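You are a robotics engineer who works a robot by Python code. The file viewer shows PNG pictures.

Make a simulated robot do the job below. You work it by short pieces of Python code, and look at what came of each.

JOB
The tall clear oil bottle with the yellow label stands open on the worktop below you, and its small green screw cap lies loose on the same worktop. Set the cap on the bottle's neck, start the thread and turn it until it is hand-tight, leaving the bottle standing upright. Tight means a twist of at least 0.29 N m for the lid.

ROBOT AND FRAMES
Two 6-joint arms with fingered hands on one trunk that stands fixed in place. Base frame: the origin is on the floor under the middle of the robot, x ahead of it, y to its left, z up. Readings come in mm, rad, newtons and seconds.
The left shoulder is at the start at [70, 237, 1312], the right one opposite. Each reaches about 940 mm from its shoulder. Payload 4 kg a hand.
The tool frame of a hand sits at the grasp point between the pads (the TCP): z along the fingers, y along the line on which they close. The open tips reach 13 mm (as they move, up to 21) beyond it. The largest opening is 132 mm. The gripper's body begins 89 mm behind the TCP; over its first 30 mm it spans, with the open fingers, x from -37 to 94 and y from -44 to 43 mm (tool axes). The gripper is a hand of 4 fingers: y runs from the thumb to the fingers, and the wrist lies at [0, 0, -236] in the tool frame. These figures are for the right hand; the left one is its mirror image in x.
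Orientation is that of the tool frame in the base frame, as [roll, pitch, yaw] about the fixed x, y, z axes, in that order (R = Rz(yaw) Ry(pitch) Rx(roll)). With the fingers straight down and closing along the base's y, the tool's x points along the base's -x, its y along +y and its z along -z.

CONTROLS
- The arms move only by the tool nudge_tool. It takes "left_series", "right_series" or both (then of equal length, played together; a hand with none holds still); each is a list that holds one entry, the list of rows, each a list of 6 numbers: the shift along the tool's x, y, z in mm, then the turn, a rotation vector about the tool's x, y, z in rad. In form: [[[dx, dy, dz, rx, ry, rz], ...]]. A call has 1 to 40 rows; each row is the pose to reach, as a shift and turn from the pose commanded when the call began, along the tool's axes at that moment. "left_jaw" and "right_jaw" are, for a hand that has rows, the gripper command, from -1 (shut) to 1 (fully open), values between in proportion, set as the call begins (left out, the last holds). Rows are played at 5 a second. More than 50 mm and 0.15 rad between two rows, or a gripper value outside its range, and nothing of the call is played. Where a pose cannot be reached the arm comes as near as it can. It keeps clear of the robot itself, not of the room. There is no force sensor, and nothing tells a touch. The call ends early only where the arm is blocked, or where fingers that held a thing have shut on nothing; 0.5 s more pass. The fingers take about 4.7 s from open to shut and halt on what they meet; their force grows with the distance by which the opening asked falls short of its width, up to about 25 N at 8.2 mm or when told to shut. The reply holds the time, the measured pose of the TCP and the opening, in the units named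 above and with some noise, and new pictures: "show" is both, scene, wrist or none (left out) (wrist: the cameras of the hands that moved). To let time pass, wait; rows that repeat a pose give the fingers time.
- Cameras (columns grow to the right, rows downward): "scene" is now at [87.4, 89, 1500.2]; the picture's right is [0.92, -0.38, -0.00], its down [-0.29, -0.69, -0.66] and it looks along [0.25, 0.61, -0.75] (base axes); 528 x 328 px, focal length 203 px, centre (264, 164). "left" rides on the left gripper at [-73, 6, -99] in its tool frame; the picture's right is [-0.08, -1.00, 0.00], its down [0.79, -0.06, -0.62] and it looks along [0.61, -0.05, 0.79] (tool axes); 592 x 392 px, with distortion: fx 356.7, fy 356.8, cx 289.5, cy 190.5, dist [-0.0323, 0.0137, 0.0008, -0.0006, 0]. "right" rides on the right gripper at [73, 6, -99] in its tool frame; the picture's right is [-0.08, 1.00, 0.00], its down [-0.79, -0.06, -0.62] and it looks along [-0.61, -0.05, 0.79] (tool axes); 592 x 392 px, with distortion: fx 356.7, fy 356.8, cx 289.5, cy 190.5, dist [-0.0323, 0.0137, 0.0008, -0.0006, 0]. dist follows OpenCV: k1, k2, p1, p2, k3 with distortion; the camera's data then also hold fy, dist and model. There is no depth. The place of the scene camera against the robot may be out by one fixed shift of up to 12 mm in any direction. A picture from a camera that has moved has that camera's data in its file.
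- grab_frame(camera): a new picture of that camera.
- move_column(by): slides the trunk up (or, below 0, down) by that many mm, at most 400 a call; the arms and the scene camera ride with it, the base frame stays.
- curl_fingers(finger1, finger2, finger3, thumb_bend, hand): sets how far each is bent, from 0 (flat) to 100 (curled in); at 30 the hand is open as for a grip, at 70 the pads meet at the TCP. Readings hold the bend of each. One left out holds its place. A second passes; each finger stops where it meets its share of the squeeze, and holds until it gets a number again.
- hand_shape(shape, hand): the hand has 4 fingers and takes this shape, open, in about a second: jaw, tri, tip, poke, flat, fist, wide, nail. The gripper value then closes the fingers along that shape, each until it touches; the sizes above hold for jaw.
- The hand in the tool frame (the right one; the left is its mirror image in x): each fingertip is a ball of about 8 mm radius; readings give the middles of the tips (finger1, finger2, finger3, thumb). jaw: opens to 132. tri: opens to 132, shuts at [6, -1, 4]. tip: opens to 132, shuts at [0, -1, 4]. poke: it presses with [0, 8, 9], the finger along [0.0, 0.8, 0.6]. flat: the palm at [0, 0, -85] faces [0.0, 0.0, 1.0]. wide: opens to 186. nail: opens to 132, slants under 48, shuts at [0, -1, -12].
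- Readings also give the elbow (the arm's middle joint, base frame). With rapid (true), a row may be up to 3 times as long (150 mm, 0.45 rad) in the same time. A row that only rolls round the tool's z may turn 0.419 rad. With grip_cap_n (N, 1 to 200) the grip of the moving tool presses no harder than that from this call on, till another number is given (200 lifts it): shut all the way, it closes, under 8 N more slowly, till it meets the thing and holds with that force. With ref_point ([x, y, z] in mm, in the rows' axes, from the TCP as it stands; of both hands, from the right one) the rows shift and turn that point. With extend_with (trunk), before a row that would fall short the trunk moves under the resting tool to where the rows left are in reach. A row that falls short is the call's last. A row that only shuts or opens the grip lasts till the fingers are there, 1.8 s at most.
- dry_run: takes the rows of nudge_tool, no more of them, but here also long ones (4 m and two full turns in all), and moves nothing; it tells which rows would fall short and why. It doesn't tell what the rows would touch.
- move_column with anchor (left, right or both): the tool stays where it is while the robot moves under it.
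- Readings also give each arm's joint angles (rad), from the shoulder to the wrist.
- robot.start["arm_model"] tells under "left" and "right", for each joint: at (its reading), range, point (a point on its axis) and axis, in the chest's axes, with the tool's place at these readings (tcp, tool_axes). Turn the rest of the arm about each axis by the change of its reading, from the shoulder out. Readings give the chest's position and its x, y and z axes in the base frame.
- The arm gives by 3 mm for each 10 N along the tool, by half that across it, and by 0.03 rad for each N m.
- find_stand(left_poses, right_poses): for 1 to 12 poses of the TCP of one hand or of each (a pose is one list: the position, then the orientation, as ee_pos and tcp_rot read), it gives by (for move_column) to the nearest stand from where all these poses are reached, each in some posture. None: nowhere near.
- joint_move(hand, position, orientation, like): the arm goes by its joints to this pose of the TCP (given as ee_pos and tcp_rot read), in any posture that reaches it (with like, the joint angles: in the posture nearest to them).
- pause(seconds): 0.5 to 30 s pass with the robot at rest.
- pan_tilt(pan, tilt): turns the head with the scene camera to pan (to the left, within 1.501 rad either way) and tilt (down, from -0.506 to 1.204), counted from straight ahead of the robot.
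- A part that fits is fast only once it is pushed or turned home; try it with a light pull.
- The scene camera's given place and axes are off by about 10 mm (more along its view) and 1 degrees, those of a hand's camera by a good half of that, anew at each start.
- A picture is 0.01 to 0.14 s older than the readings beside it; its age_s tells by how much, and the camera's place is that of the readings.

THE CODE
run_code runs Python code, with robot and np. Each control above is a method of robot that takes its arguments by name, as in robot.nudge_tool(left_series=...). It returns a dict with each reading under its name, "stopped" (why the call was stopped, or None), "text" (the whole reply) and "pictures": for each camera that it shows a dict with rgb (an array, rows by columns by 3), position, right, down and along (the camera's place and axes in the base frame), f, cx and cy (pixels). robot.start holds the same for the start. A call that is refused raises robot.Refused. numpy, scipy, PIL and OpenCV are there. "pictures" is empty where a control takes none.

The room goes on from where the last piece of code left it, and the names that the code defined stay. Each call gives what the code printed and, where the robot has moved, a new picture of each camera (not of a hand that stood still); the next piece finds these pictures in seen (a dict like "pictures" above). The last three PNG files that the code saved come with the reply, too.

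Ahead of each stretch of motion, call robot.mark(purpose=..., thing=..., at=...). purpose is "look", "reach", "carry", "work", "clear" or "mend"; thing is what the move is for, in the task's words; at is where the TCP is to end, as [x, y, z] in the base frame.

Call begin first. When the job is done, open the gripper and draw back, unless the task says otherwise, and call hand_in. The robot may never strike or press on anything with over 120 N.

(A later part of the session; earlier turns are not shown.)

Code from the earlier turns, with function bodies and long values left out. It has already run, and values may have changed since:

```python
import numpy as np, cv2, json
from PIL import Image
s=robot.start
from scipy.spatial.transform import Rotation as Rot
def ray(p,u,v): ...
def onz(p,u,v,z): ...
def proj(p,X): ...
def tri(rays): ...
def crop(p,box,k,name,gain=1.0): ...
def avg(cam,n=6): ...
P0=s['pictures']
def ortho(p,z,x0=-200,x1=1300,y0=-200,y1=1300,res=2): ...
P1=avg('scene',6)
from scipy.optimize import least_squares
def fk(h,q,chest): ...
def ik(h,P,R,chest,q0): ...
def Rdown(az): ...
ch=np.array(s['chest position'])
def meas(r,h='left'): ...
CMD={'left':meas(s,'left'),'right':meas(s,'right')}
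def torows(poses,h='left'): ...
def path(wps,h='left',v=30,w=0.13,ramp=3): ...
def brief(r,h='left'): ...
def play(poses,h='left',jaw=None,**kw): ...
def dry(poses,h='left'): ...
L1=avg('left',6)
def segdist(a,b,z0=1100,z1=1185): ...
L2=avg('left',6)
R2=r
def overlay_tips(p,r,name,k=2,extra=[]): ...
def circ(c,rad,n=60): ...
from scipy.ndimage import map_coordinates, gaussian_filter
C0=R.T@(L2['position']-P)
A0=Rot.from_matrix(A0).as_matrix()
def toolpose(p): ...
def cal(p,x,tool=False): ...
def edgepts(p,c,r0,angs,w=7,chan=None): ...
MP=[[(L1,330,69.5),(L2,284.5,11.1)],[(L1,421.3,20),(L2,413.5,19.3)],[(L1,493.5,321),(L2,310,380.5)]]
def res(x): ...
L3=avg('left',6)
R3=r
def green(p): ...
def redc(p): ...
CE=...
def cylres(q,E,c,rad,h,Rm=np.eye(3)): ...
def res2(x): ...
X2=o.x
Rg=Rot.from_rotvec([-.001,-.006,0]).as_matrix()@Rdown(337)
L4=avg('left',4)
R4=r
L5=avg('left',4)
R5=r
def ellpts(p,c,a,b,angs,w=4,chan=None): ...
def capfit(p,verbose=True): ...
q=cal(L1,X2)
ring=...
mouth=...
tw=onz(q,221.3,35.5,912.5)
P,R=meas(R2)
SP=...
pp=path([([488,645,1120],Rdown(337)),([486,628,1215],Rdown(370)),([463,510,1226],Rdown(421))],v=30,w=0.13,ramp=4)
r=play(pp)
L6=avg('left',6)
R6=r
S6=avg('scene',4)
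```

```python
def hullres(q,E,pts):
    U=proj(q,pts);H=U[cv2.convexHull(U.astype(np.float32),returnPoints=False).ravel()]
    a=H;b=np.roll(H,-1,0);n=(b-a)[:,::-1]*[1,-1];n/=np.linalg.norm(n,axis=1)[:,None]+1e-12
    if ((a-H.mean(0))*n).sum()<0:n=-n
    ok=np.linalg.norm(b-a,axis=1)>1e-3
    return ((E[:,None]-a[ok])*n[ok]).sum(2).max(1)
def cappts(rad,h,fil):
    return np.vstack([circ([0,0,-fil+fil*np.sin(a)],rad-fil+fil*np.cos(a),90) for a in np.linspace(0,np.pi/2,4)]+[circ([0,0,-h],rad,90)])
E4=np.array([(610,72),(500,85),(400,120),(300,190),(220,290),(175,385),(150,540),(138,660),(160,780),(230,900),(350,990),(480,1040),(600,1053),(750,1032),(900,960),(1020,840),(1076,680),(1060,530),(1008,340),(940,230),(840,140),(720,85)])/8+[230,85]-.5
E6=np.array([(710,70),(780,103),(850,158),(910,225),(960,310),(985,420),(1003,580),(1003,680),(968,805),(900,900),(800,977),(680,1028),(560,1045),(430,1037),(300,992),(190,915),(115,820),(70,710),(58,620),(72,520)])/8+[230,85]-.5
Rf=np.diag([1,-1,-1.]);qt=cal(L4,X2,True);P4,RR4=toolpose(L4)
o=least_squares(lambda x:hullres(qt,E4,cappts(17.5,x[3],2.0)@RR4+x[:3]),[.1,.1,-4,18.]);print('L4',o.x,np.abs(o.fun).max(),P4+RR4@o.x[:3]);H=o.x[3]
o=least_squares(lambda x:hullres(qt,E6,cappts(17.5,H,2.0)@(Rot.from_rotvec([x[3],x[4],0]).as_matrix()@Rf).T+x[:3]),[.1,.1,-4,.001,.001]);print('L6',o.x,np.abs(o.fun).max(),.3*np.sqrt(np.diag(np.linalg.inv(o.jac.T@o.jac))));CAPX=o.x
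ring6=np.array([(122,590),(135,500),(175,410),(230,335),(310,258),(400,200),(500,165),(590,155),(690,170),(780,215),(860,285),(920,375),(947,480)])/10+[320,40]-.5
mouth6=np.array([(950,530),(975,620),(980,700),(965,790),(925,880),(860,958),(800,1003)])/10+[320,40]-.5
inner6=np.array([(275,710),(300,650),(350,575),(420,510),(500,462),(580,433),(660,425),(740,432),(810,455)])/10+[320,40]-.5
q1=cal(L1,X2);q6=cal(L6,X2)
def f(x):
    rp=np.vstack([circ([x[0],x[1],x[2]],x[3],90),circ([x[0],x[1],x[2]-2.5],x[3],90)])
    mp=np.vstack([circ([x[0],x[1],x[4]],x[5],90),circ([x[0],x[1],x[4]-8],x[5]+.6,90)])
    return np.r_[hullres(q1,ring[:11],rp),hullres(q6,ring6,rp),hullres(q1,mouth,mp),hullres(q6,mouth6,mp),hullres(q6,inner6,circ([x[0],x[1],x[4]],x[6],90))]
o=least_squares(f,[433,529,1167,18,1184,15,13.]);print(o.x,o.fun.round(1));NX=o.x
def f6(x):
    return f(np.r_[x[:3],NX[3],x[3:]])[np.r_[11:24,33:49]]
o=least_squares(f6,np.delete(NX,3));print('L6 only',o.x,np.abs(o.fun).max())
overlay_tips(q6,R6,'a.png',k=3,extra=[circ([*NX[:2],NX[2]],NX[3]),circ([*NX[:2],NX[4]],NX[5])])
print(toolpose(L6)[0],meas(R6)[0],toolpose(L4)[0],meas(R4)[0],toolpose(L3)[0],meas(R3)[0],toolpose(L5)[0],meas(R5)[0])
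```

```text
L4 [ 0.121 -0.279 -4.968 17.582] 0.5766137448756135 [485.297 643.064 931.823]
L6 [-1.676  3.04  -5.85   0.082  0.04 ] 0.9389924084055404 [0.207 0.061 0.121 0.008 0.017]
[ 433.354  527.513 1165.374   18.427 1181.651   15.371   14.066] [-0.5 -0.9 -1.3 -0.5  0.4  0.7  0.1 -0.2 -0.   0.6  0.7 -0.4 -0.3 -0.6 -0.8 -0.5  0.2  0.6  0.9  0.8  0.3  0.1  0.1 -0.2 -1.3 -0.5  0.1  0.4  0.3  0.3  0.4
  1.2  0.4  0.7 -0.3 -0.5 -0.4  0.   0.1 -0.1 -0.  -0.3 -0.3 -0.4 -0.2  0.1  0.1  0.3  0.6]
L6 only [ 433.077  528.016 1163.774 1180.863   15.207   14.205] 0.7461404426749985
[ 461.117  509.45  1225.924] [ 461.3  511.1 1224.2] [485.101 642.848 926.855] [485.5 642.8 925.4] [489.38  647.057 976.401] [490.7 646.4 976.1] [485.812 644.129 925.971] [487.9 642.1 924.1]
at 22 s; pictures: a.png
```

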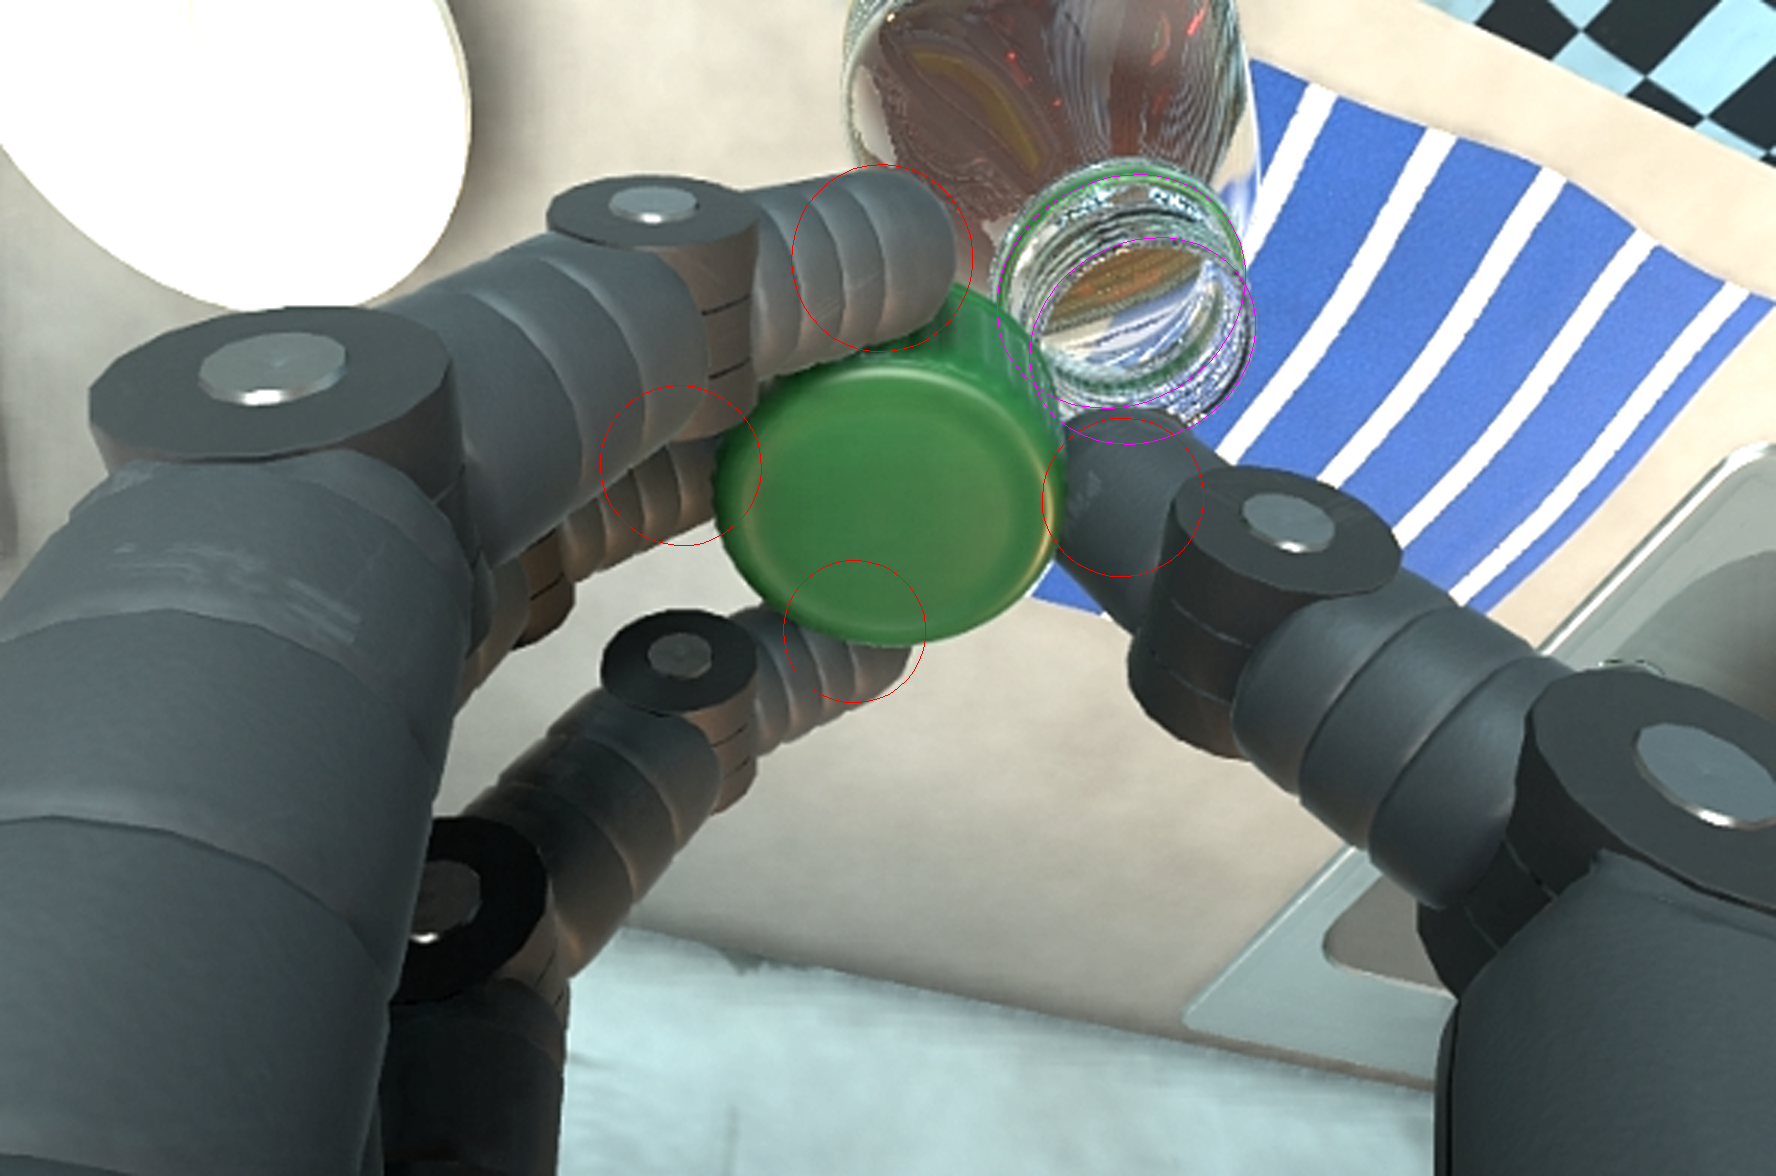

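```python
for nm,p,rr,c in [('0',P0['left'],s,meas(s)),('1',L1,None,([390,690,1300],Rdown(305))),('2',L2,R2,([487,655,1195],Rdown(337))),('3',L3,R3,([491,648,975],Rdown(337))),('4',L4,R4,([487.2,644.6,924.5],Rg)),('5',L5,R5,([488.1,644.2,924.5],Rg)),('6',L6,R6,([463,510,1226],Rdown(421)))]:
    P,R=toolpose(p);print(nm,'cam-cmd',P-c[0],(1000*Rot.from_matrix(R@c[1].T).as_rotvec()).round(1),end=' ')
    if rr: m=meas(rr);print('read-cam (tool)',R.T@(m[0]-P),(1000*Rot.from_matrix(R.T@m[1]).as_rotvec()).round(1))
    else: print()
for i in range(3):
    g=robot.grab_frame(camera='left')['pictures']['left'];print(g['position'],g['right']*1000)
L6=avg('left',16)
def drawcap(p,x,name,k=8,box=(230,85,370,225),gain=2.2):
    im=np.array(Image.fromarray(np.clip(p['rgb']*gain,0,255).astype(np.uint8)).crop(box).resize(((box[2]-box[0])*k,(box[3]-box[1])*k),Image.BICUBIC))
    Rm=Rot.from_rotvec([x[3],x[4],0]).as_matrix()@Rf
    D=lambda X,c,cl=True:cv2.polylines(im,[((proj(qt,X@Rm.T+x[:3])+.5-box[:2])*k).astype(np.int32)],cl,c,1)
    D(circ([0,0,-H],17.5),(255,0,255));D(circ([0,0,-2],17.5),(255,0,255));D(circ([0,0,0],15),(255,255,0));D(circ([0,0,0],12),(255,255,0))
    for a in np.radians(range(100,190,20)):D(np.array([[17.5*np.cos(a),17.5*np.sin(a),z] for z in(-2,-H)]),(255,0,0),False)
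    Image.fromarray(im).save(name)
drawcap(L6,CAPX,'a.png')
o=least_squares(lambda x:hullres(qt,E6,cappts(17.5,H,2.0)@(Rot.from_rotvec([0.01,x[3],0]).as_matrix()@Rf).T+x[:3]),[.1,.1,-4,.001]);print(o.x,o.fun.round(1))
drawcap(L6,np.r_[o.x[:3],.01,o.x[3]],'b.png')
drawcap(L4,np.array([.121,-.279,-4.968,0,0.005]),'c.png')
```

```text
0 cam-cmd [ 1.817 -2.347 -0.132] [-2.3 -3.4  1.8] read-cam (tool) [ 1.813  2.349 -0.145] [-2.3  3.5  1.8]
1 cam-cmd [-0.724  0.374 -0.73 ] [-2.7  1.7  0.3] 
2 cam-cmd [-1.6 -1.4  0.2] [3.3 6.2 2.4] read-cam (tool) [-0.  0.  0.] [-0. -0. -0.]
3 cam-cmd [-1.62  -0.943  1.401] [1.9 8.1 0.9] read-cam (tool) [1.475 0.09  0.29 ] [-0.1  1.2 -0.5]
4 cam-cmd [-2.099 -1.752  2.355] [-0.2  1.2  3.6] read-cam (tool) [ 0.38  -0.11   1.457] [-2.4  2.2  1.2]
5 cam-cmd [-2.288 -0.071  1.471] [-1.2  2.8  1.9] read-cam (tool) [2.706 1.055 1.882] [-0.8  3.2 -0.5]
6 cam-cmd [-1.883 -0.55  -0.076] [-4.4 -0.5  1.5] read-cam (tool) [ 1.539 -0.642  1.716] [-1.   1.6  2.1]
[ 431.7  443.7 1323.9] [-909.9  414.7   -3.7]
[ 431.7  443.7 1323.9] [-909.9  414.7   -3.7]
[ 431.7  443.7 1323.9] [-909.9  414.7   -3.7]
[-1.721  2.545 -6.4    0.006] [ 0.3  0.4  0.1  0.4  1.4  0.8 -1.8 -1.6 -0.6 -0.1  0.3  0.7  0.6  0.8  0.4 -0.1 -0.6 -0.5 -0.2 -0. ]
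at 22 s; pictures: a.png, b.png, c.png
```

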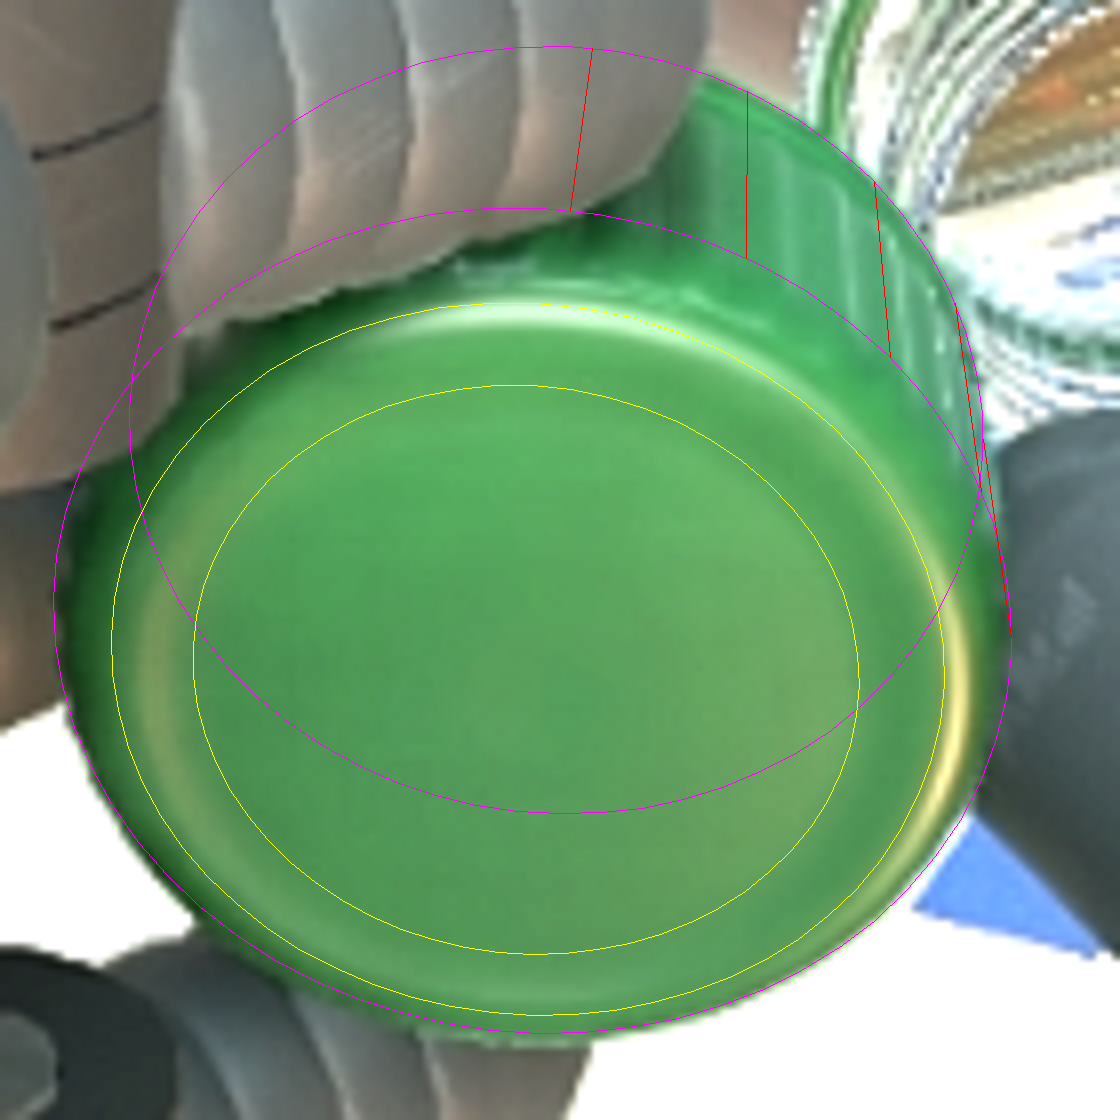

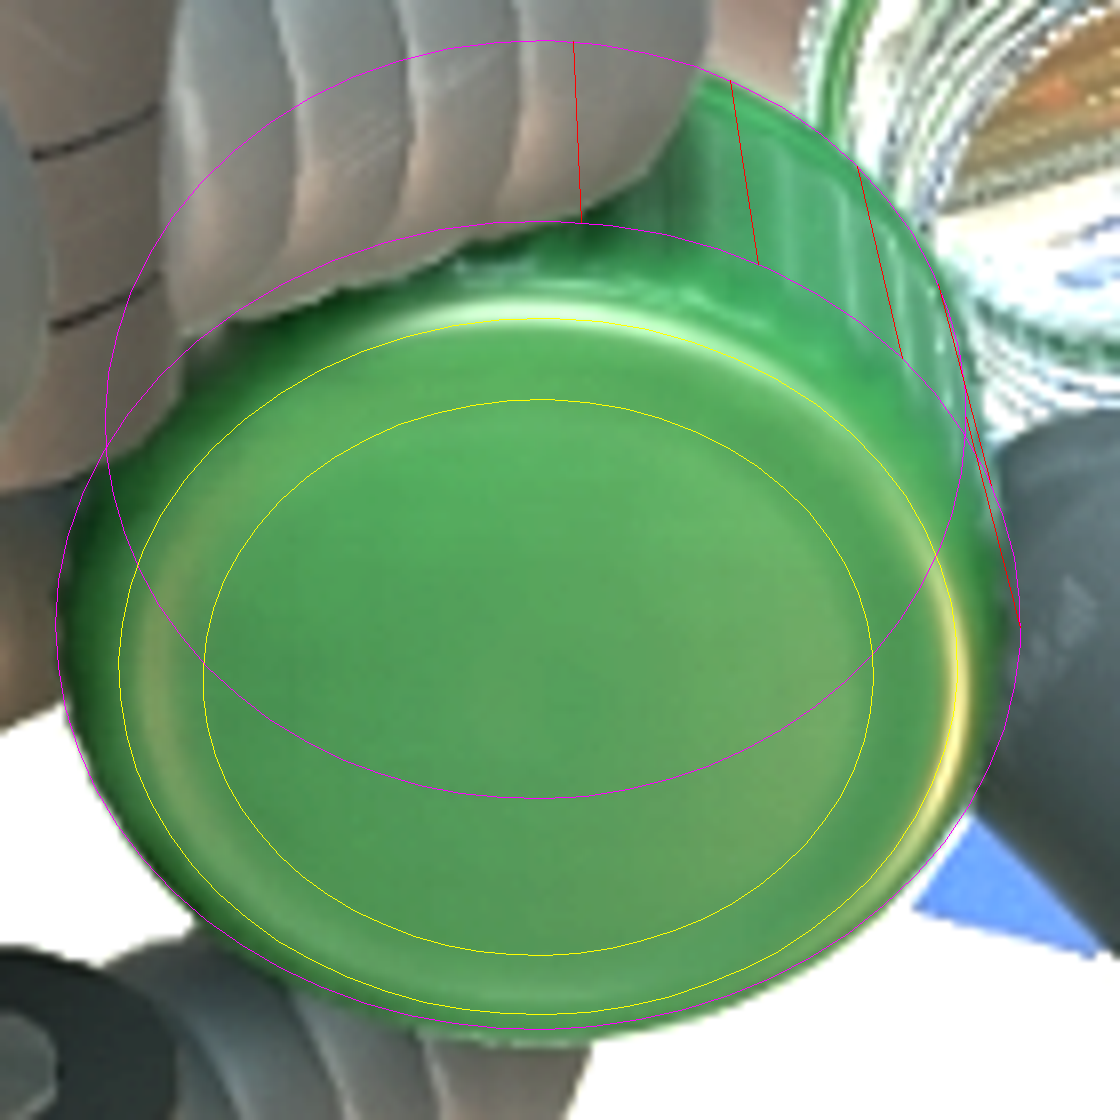

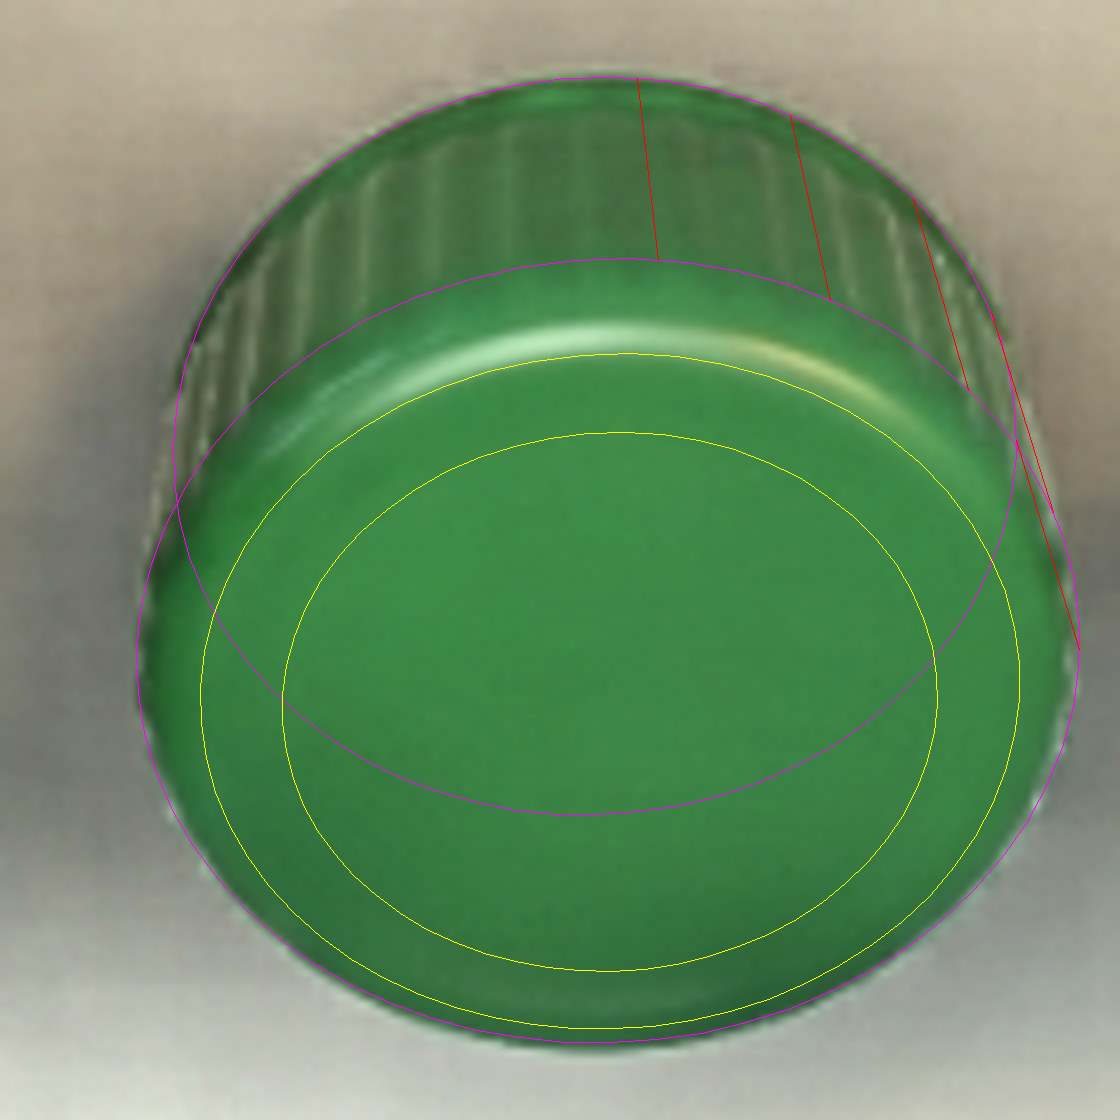

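```python
dR=Rot.from_rotvec([-.0011,.00195,.0007]).as_matrix();dP=np.array([1.3,.45,.87])
C0=dR.T@(C0-dP);A0=dR.T@A0;print(C0,A0.T)
MP2=[MP[1],MP[2]]
def ringpts(x): return np.vstack([circ([x[0],x[1],x[2]],x[3],90),circ([x[0],x[1],x[2]-2.5],x[3],90)])
def res3(x):
    global MP
    keep=MP;MP=MP2;o=list(res(x[:8]));MP=keep
    cp=cappts(x[11],x[12],2.)+x[8:11]
    for p,E in CE+[(L4,E4)]:o+=list(hullres(cal(p,x),E,cp)/(1.5 if p is L4 else 1.))
    n=x[13:];rp=ringpts(n);mp=np.vstack([circ([n[0],n[1],n[4]],n[5],90),circ([n[0],n[1],n[4]-8],n[5]+.6,90)])
    a=cal(L1,x);b=cal(L6,x)
    return np.r_[o,hullres(a,ring[:11],rp),hullres(b,ring6,rp),hullres(a,mouth,mp),hullres(b,mouth6,mp),hullres(b,inner6,circ([n[0],n[1],n[4]],n[6],90))]
o=least_squares(res3,np.r_[X2,NX],x_scale=[1,1,1,.003,.003,.003]+[1]*14,loss='soft_l1');X3=o.x;print(X3,o.cost)
NX=X3[13:];qt=cal(L6,X3,True);RAD,H=X3[11:13]
o=least_squares(lambda x:hullres(qt,E6,cappts(RAD,H,2.0)@(Rot.from_rotvec([.035,.02,0]).as_matrix()@Rf).T+x[:3]),[.1,.1,-4]);print(o.x)
Rc=Rot.from_rotvec([.035,.02,0]).as_matrix();CB=o.x+Rc@[0,0,H];print('cap bottom in tool',CB)
P,R=toolpose(L6);ERR=P-CMD['left'][0];print('err',ERR,Rot.from_matrix(R@CMD['left'][1].T).as_rotvec())
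def cappose(az,zb,xy,Rc_=None,cb=None):
    Rc_=Rc if Rc_ is None else Rc_;cb=CB if cb is None else cb
    R=Rdown(az)@Rc_.T;return np.r_[xy,zb]-R@cb,R
pt,Rt=cappose(424,NX[4]+4,NX[:2]);print(pt,ik('left',pt-[0,0,15],Rt,ch,r['left_joint angles']))
```

```text
[-73.232   6.007 -98.708] [[-0.078 -0.997  0.   ]
 [ 0.784 -0.061 -0.617]
 [ 0.615 -0.048  0.787]]
[  13.418    3.195    7.971    0.      -0.007    0.002    7.61     9.385  487.725  642.098  929.102   17.678   18.706  434.291  527.408 1165.633   18.125
 1182.423   14.956   13.982] 33.92881148515525
[-0.93   2.799 -5.114]
cap bottom in tool [-0.556  2.144 13.576]
err [-0.86   0.366 -0.95 ] [-0.003 -0.002  0.001]
[ 432.301  529.298 1199.903] (array([ 0.158,  1.742,  0.   ,  1.821, -1.339,  1.652,  2.938]), np.float64(3.281761139318223e-13))
at 22 s; pictures: none, as the robot has not moved
```

```python
for cz in(1311,1270):
  q=r['left_joint angles']
  for az in range(424,90,-40):
    p_,R_=cappose(az,1157,NX[:2]);q,e=ik('left',p_,R_,np.array([0,1,cz]),q);print(cz,az,q,round(e,1))
test=[cappose(424,NX[4]+4,NX[:2])]+[cappose(az,1157,NX[:2]) for az in range(424,90,-20)]
dry(test)
```

```text
1311 424 [ 0.211  1.632  0.     1.833 -1.43   1.728  2.959] 0.0
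1311 384 [ 0.068  1.799  0.     1.803 -1.293  1.58   2.217] 0.0
1311 344 [-0.014  1.895  0.     1.788 -1.223  1.511  1.496] 0.0
1311 304 [-0.052  1.945  0.     1.794 -1.204  1.478  0.802] 0.0
1311 264 [-0.047  1.949  0.     1.819 -1.229  1.472  0.13 ] 0.0
1311 224 [-0.001  1.901  0.     1.851 -1.288  1.501 -0.535] 0.0
1311 184 [ 0.083  1.8    0.     1.874 -1.367  1.576 -1.206] 0.0
1311 144 [ 0.232  1.61   0.     1.879 -1.489  1.75  -1.889] 0.0
1311 104 [ 0.255  1.58   0.     1.857 -1.489  1.777 -2.603] 2.0
1270 424 [ 0.123  1.867  0.     1.794 -1.228  1.597  2.903] 0.0
1270 384 [ 0.057  1.934  0.     1.765 -1.163  1.556  2.17 ] 0.0
1270 344 [ 0.     1.998  0.     1.75  -1.117  1.521  1.453] 0.0
1270 304 [-0.028  2.037  0.     1.756 -1.106  1.5    0.759] 0.0
1270 264 [-0.022  2.042  0.     1.78  -1.13   1.492  0.085] 0.0
1270 224 [ 0.016  2.008  0.     1.812 -1.177  1.504 -0.581] 0.0
1270 184 [ 0.075  1.943  0.     1.836 -1.231  1.54  -1.254] 0.0
1270 144 [ 0.134  1.87   0.     1.84  -1.273  1.59  -1.942] 0.0
1270 104 [ 0.158  1.835  0.     1.824 -1.275  1.618 -2.652] 0.0
left hand would fall short: row 12, 13, 14, 15, 16, 17, 18 (row 12: joint 6 at its end (1 is at the shoulder); short by 2.0 mm and 2.723 rad; the last pose is in reach with the trunk moved by -50.0 mm; with extend_with the robot looks for a place from which the rows are in reach)
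left fingertips at the last pose, as now bent (base frame): [[442.0, 506.0, 1166.0], [455.0, 533.0, 1167.0], [430.0, 550.0, 1166.0], [410.0, 521.0, 1167.0]]
at 22 s; pictures: scene
```

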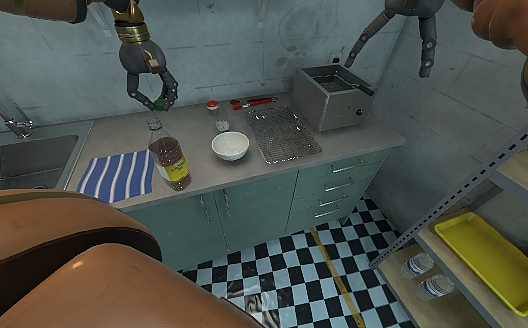

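```python
robot.mark(purpose="carry",thing="small green screw cap",at=[432,529,1187])
r=robot.move_column(by=-60,anchor='left');brief(r)
def state(n=4):
    p=avg('left',n);P,R=toolpose(p)
    print('  TRUE',P,'err',P-CMD['left'][0],(1000*Rot.from_matrix(R@CMD['left'][1].T).as_rotvec()).round(1),'cap bottom',P+R@CB)
    return p
L7=state()
overlay_tips(cal(L7,X3),r,'a.png',k=3,extra=[circ([*NX[:2],NX[2]],NX[3]),circ([*NX[:2],NX[4]],NX[5])])
print(robot.dry_run(left_series=[[[0,0,0,0,0,0]]])['text'])
```

```text
t 23.3 stopped None
  ee_pos [461.8, 510.6, 1227.0]
  tcp_rot [3.138, 0.002, 1.063]
  width 19.1
  bend [71.0, 60.0, 71.0, 62.0]
  fingertips [[-22.9, 6.3, 3.8], [0.8, 25.1, 4.8], [22.9, 5.9, 4.7], [0.3, -22.1, 3.2]]
  joint angles [-0.073, 2.288, 0.0, 1.644, -0.857, 1.445, 2.69]
  elbow [119.9, 507.2, 1481.5]
  chest [-0.6, -0.4, 1252.3]
  err [-1.2  0.6  1. ] [-0.003 -0.002 -0.002]
  TRUE [ 462.215  509.992 1226.487] err [-0.785 -0.008  0.487] [-4.1 -2.2 -2.2] cap bottom [ 463.848  508.407 1212.92 ]
every row is in reach
left fingertips at the last pose, as now bent (base frame): [[456.0, 488.0, 1221.0], [484.0, 499.0, 1220.0], [478.0, 528.0, 1220.0], [443.0, 521.0, 1222.0]]
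at 23 s; pictures: scene, right, a.png
```

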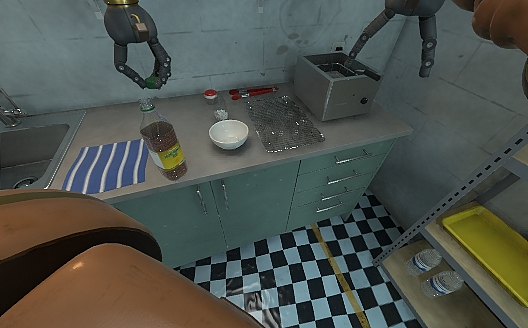

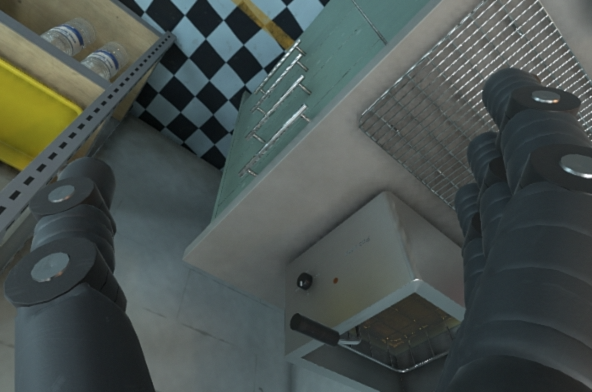

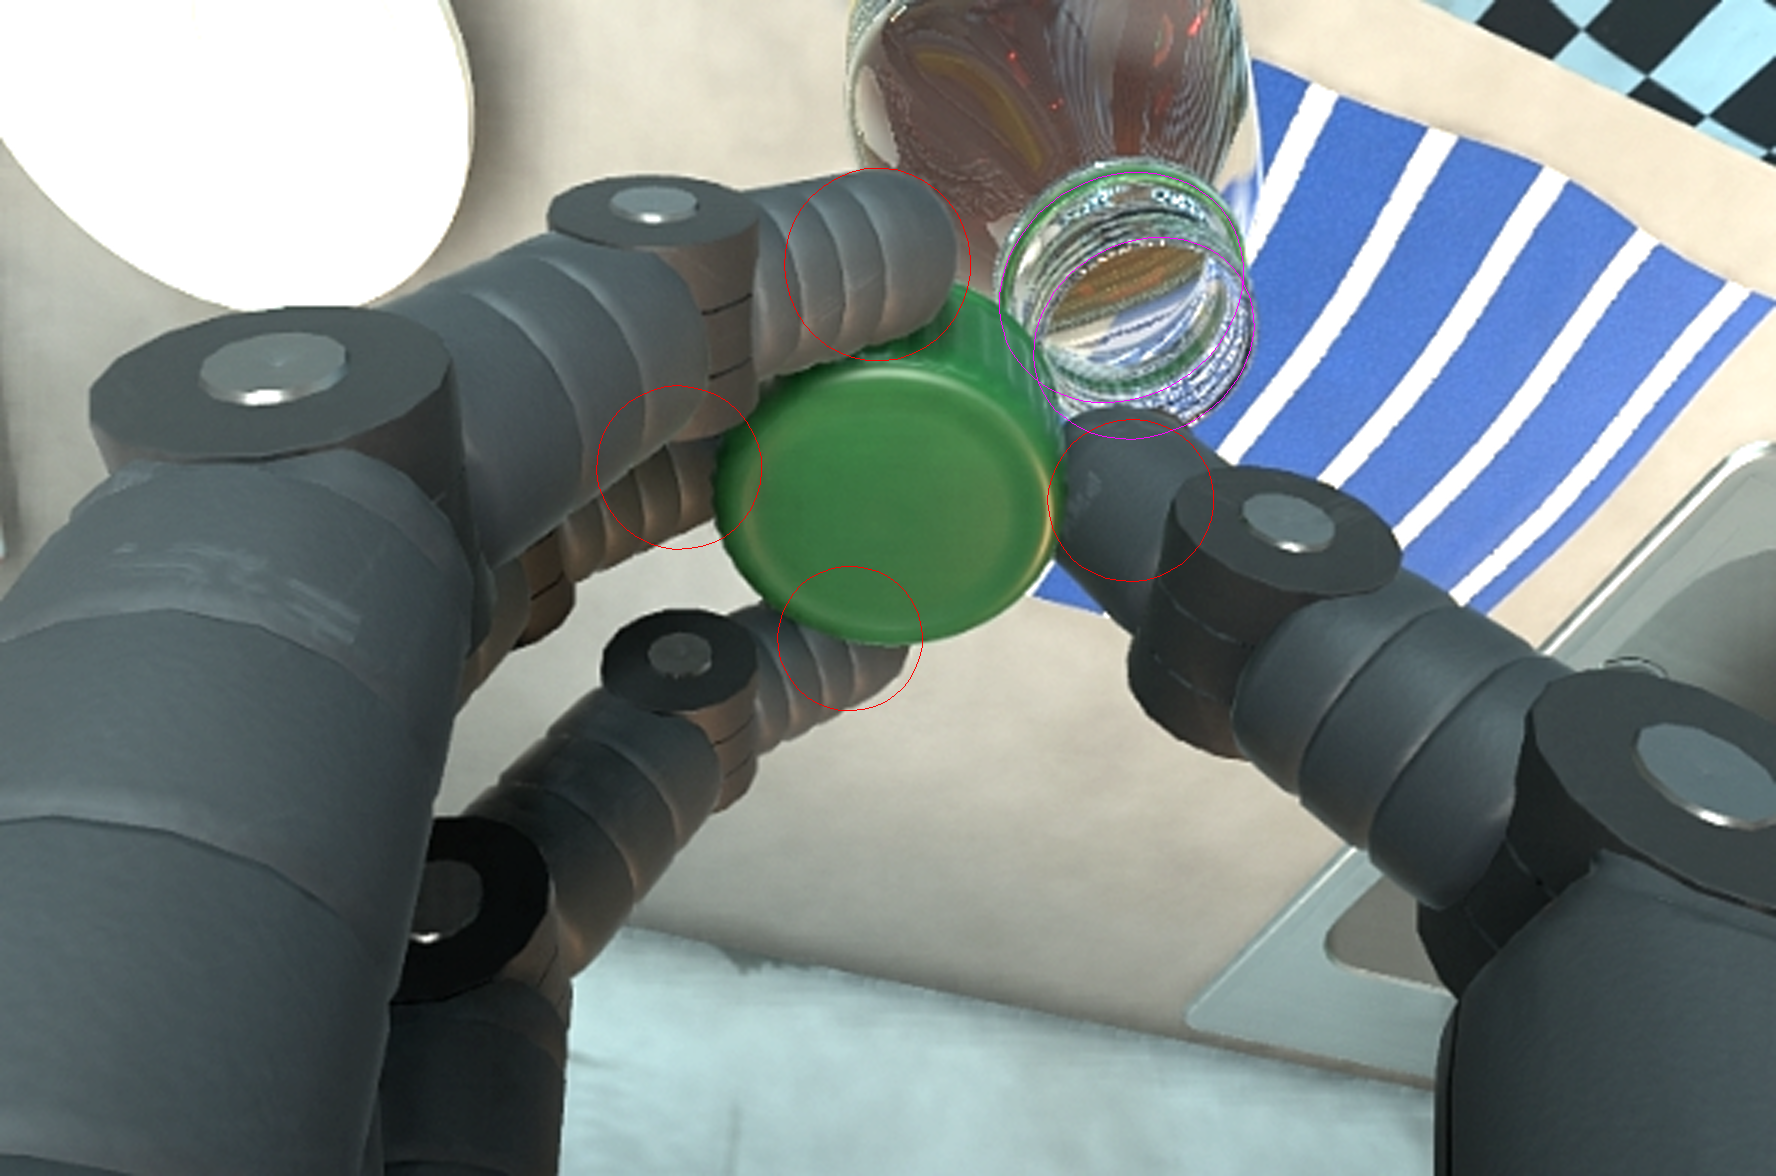

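```python
OFF=np.array([0.8,0,0.])
def cp(az,zb,xy=None):
    p_,R_=cappose(az,zb,NX[:2] if xy is None else xy);return p_+OFF,R_
pp=path([cp(427,1198,NX[:2]+[2,-1]),cp(428,NX[4]+4)],v=9,ramp=2);print(len(pp))
r=play(pp);L8=state(6)
def view(p,name='a.png',box=(200,0,440,240),k=5,gain=1.7):
    im=np.array(Image.fromarray(np.clip(p['rgb']*gain,0,255).astype(np.uint8)).crop(box).resize(((box[2]-box[0])*k,(box[3]-box[1])*k),Image.BICUBIC))
    q=cal(p,X3)
    for X in(circ([*NX[:2],NX[2]-2.5],NX[3]),circ([*NX[:2],NX[4]],NX[5])):
        cv2.polylines(im,[((proj(q,X)+.5-box[:2])*k).astype(np.int32)],True,(255,0,255),1)
    Image.fromarray(im).save(name)
view(L8)
S8=avg('scene',4);crop(S8,(100,40,220,190),8,'b.png',1.3)
```

```text
7
t 25.0 stopped None
  ee_pos [434.0, 529.0, 1197.5]
  tcp_rot [3.107, 0.02, 1.188]
  width 19.1
  bend [71.0, 60.0, 71.0, 62.0]
  fingertips [[-22.9, 6.3, 3.8], [0.8, 25.1, 4.8], [23.0, 5.0, 5.5], [0.3, -22.1, 3.2]]
  joint angles [0.106, 2.019, 0.0, 1.737, -1.086, 1.574, 2.909]
  elbow [83.4, 559.3, 1410.3]
  chest [-0.6, -0.1, 1252.3]
  err [ 1.026 -0.155 -2.403] [0.    0.    0.002]
  TRUE [ 432.16   527.694 1197.973] err [-0.815 -1.46  -1.93 ] [-0.3  0.1  1.2] cap bottom [ 434.278  525.945 1184.494]
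at 25 s; pictures: scene, left, a.png, b.png
```

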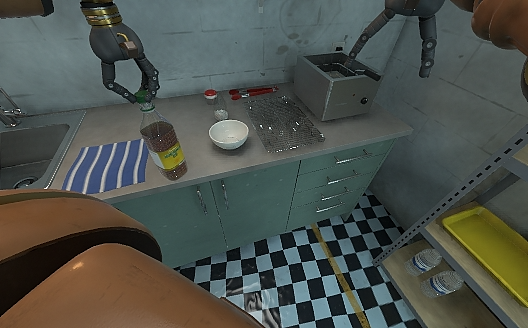

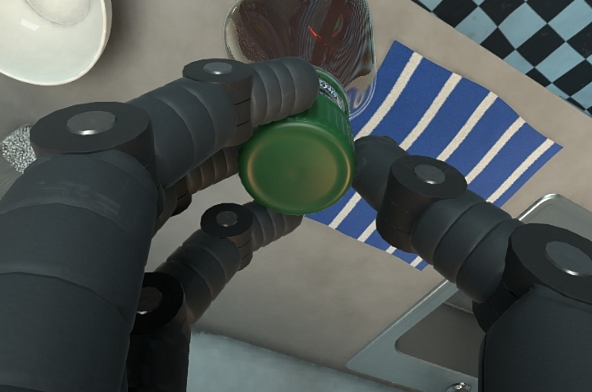

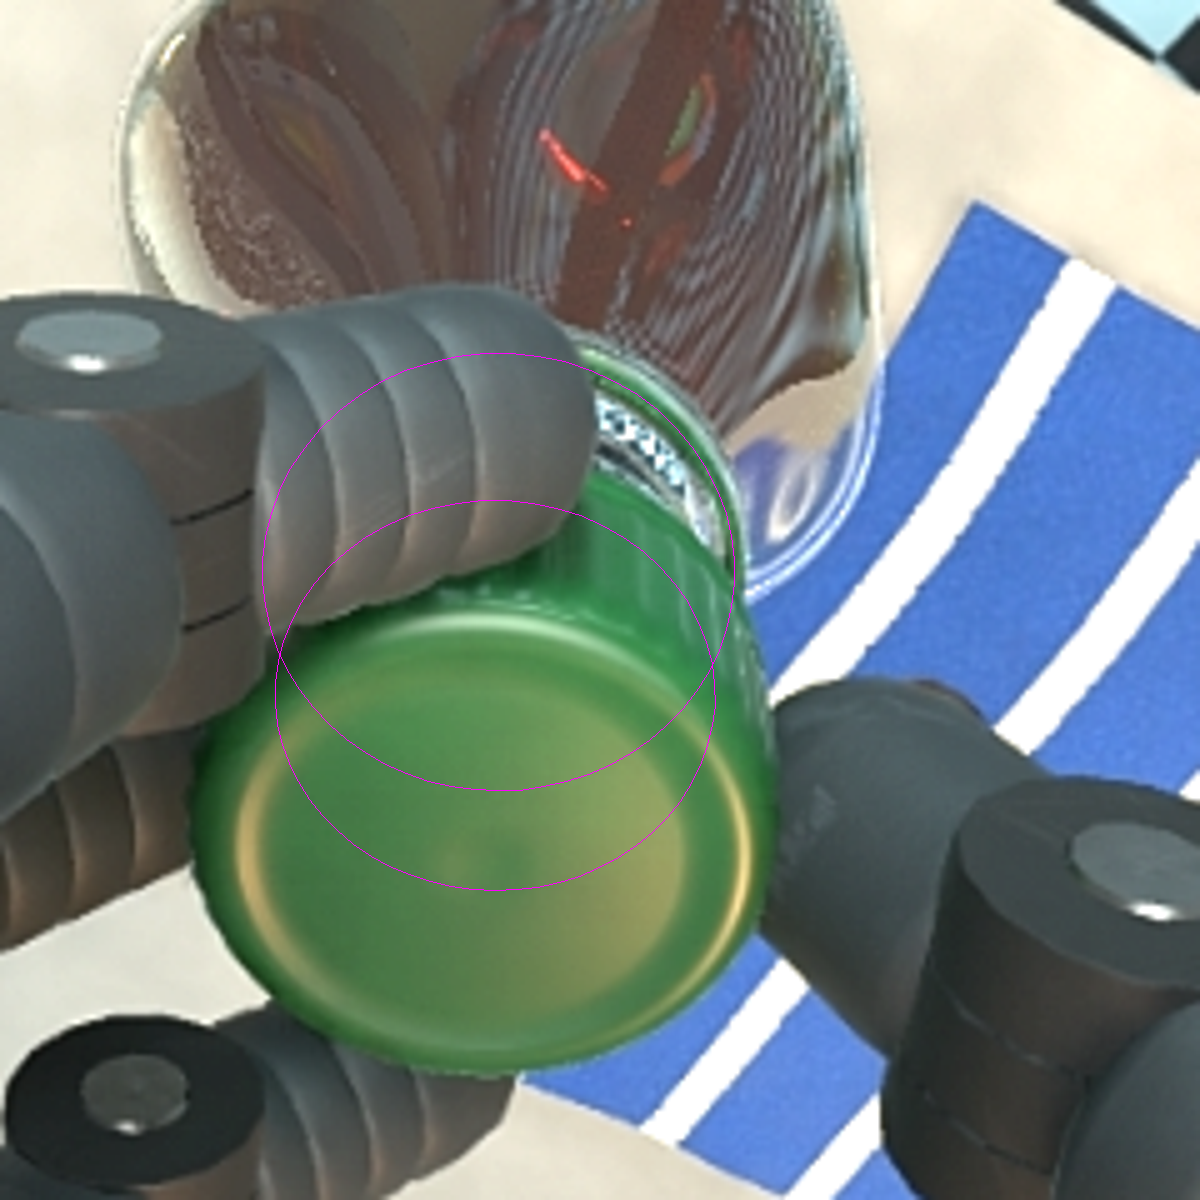

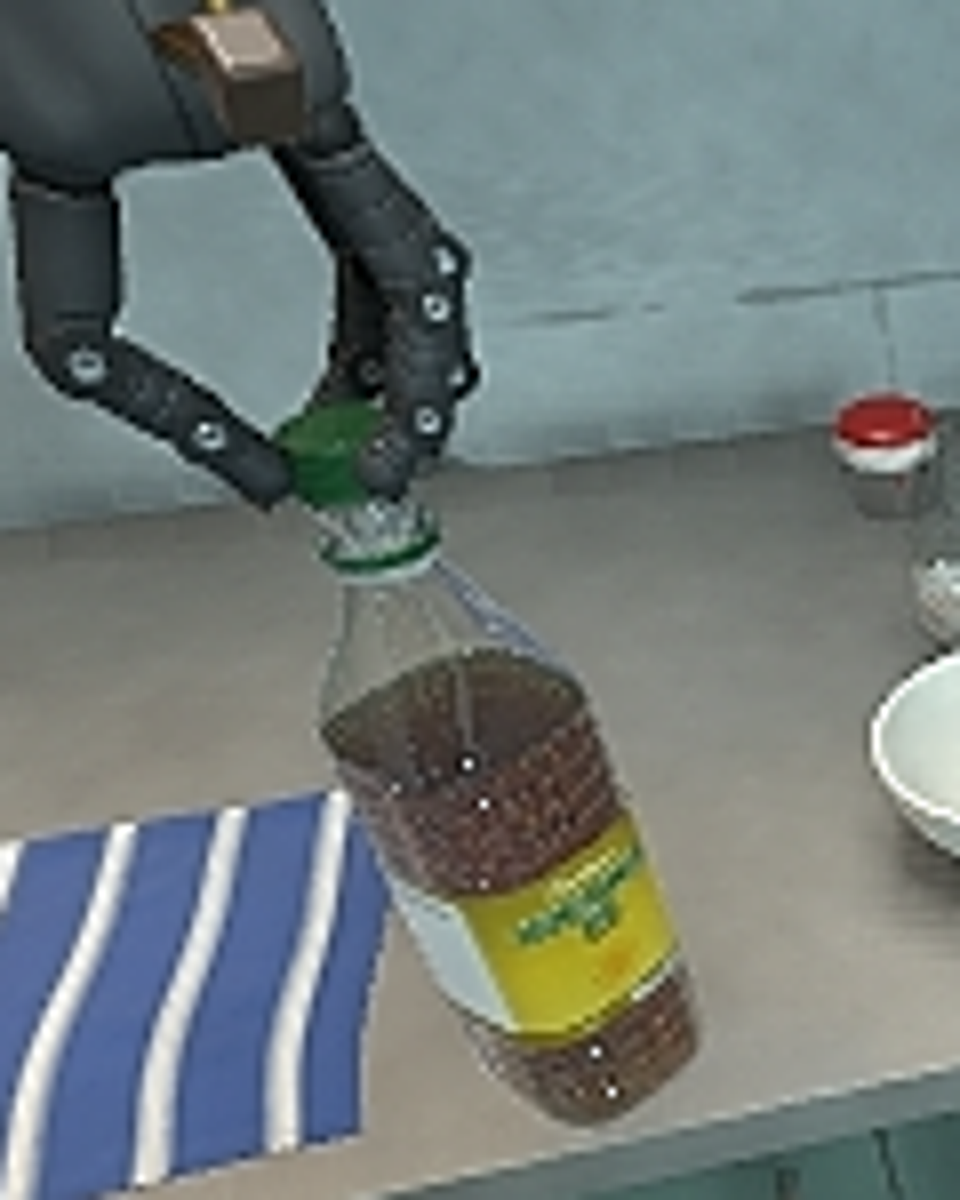

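```python
OFF=np.array([0.8,1.2,1.9])
pp=[cp(428,z) for z in(1184,1182.5,1180,1177.5,1175,1173,1172)]
r=play(pp);L9=state(6);view(L9)
S9=avg('scene',4);crop(S9,(100,40,220,190),8,'b.png',1.3)
```

```text
t 26.5 stopped None
  ee_pos [431.5, 531.1, 1194.8]
  tcp_rot [3.102, 0.019, 1.191]
  width 19.9
  bend [72.0, 60.0, 71.0, 62.0]
  fingertips [[-23.5, 5.1, 4.4], [0.1, 24.7, 3.8], [23.0, 5.0, 5.5], [0.3, -22.1, 3.2]]
  joint angles [0.115, 1.99, 0.0, 1.738, -1.11, 1.583, 2.915]
  elbow [86.4, 565.4, 1399.7]
  chest [-1.6, -1.5, 1252.2]
  err [-1.474  0.745  7.421] [-0.001 -0.005  0.005]
  TRUE [ 431.13   530.758 1194.29 ] err [-1.844  0.403  6.911] [-1.  -2.6  2.6] cap bottom [ 433.287  529.002 1180.818]
at 26 s; pictures: scene, left, a.png, b.png
```

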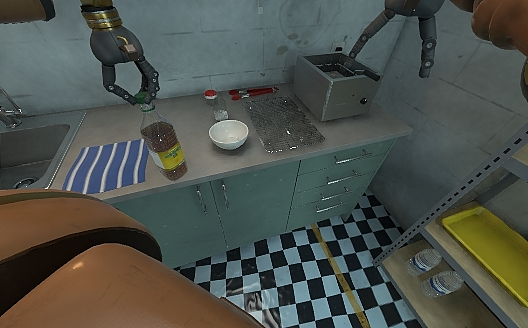

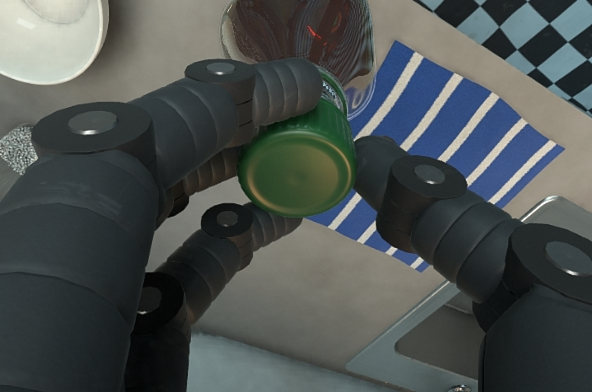

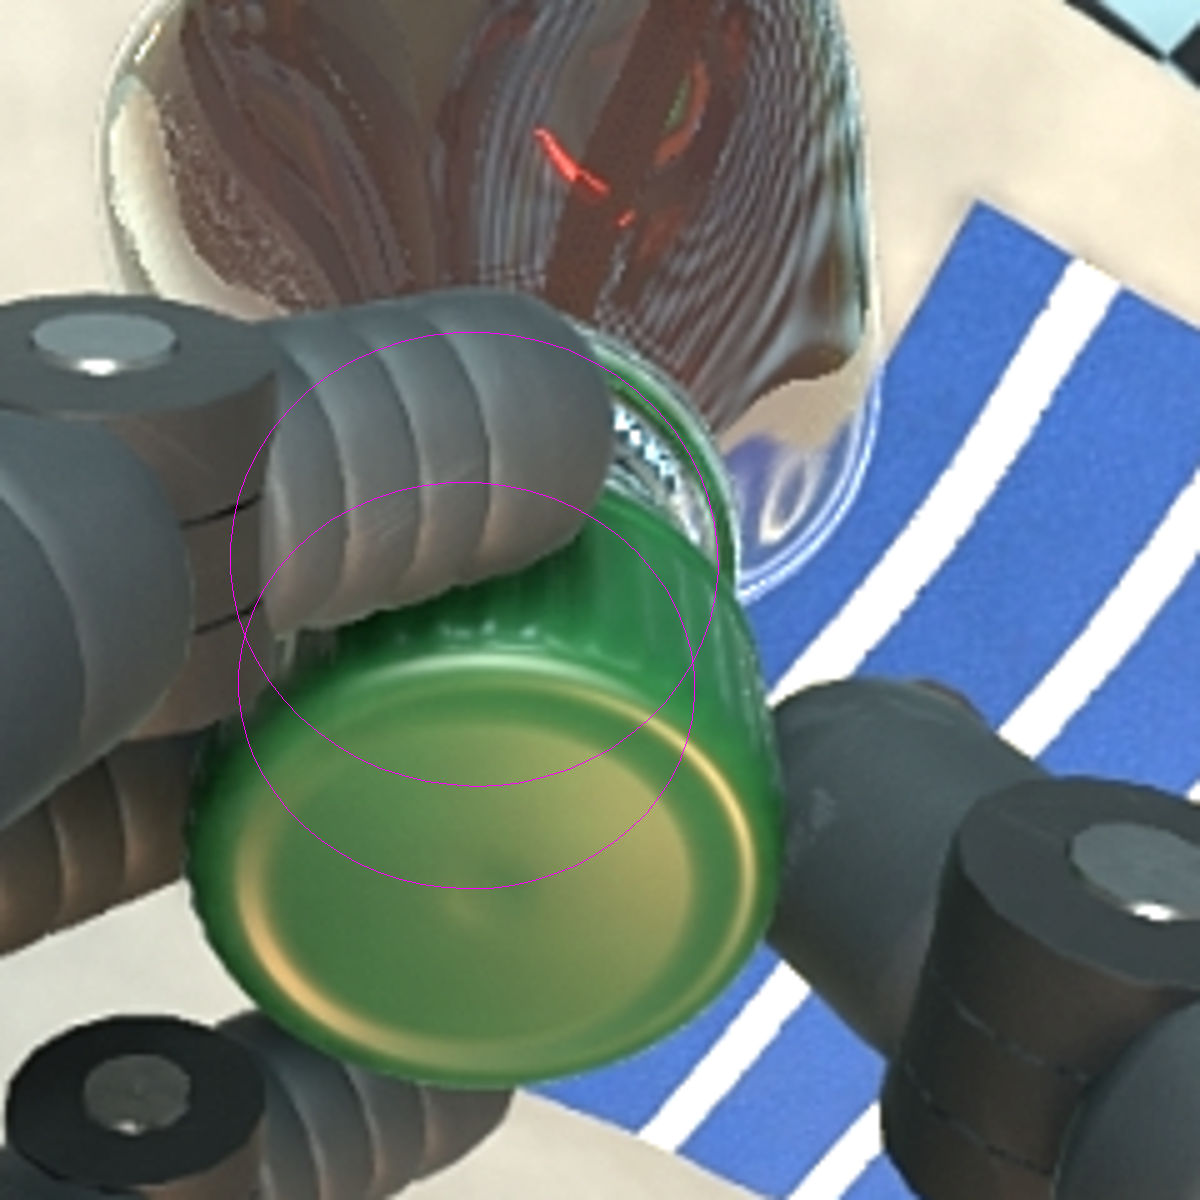

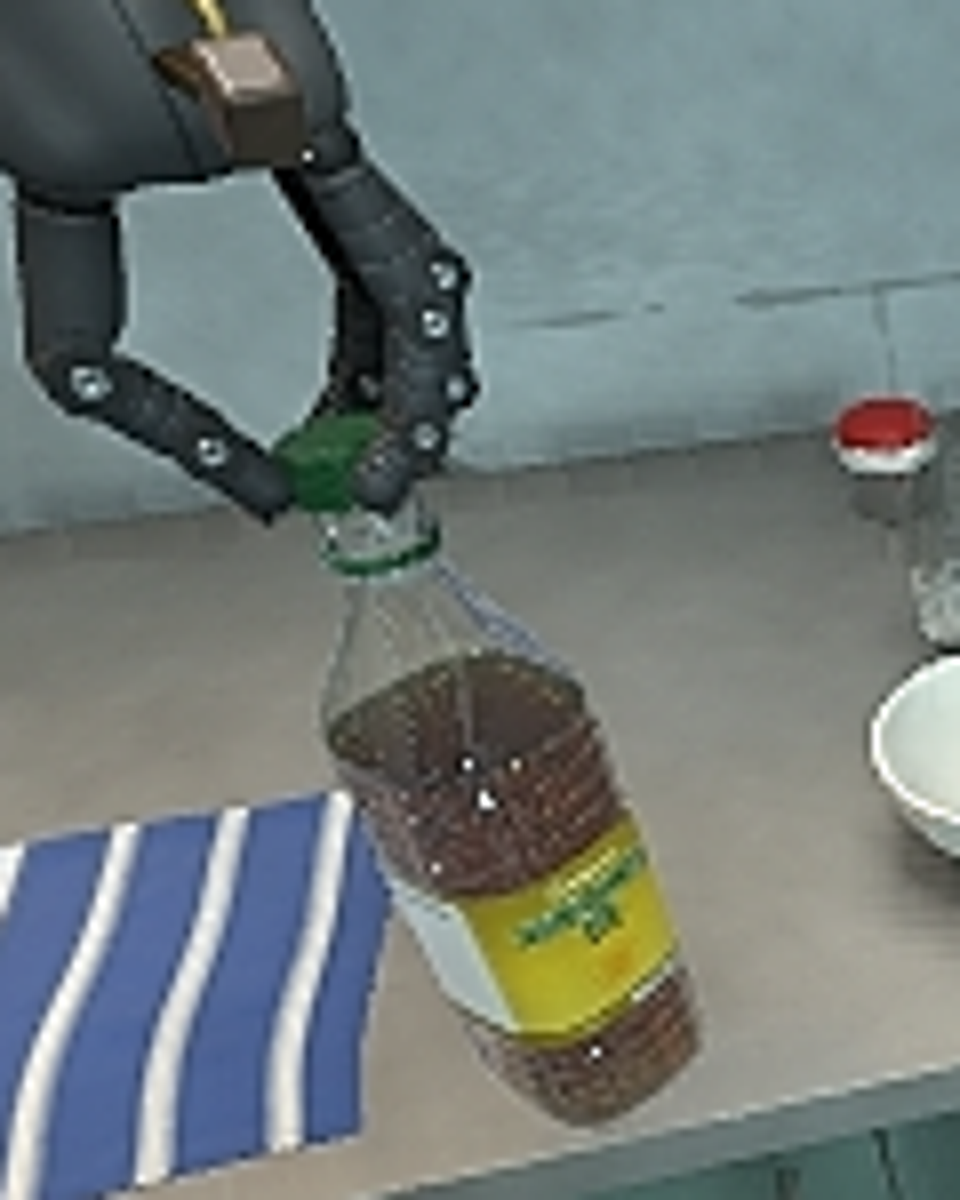

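```python
L9=avg('left',12)
crop(L9,(230,85,370,225),8,'a.png',2.0)
crop(L9,(300,55,370,135),14,'b.png',1.6)
crop(L8,(300,55,370,135),14,'c.png',1.6)
```

```text
at 26 s; pictures: a.png, b.png, c.png
```

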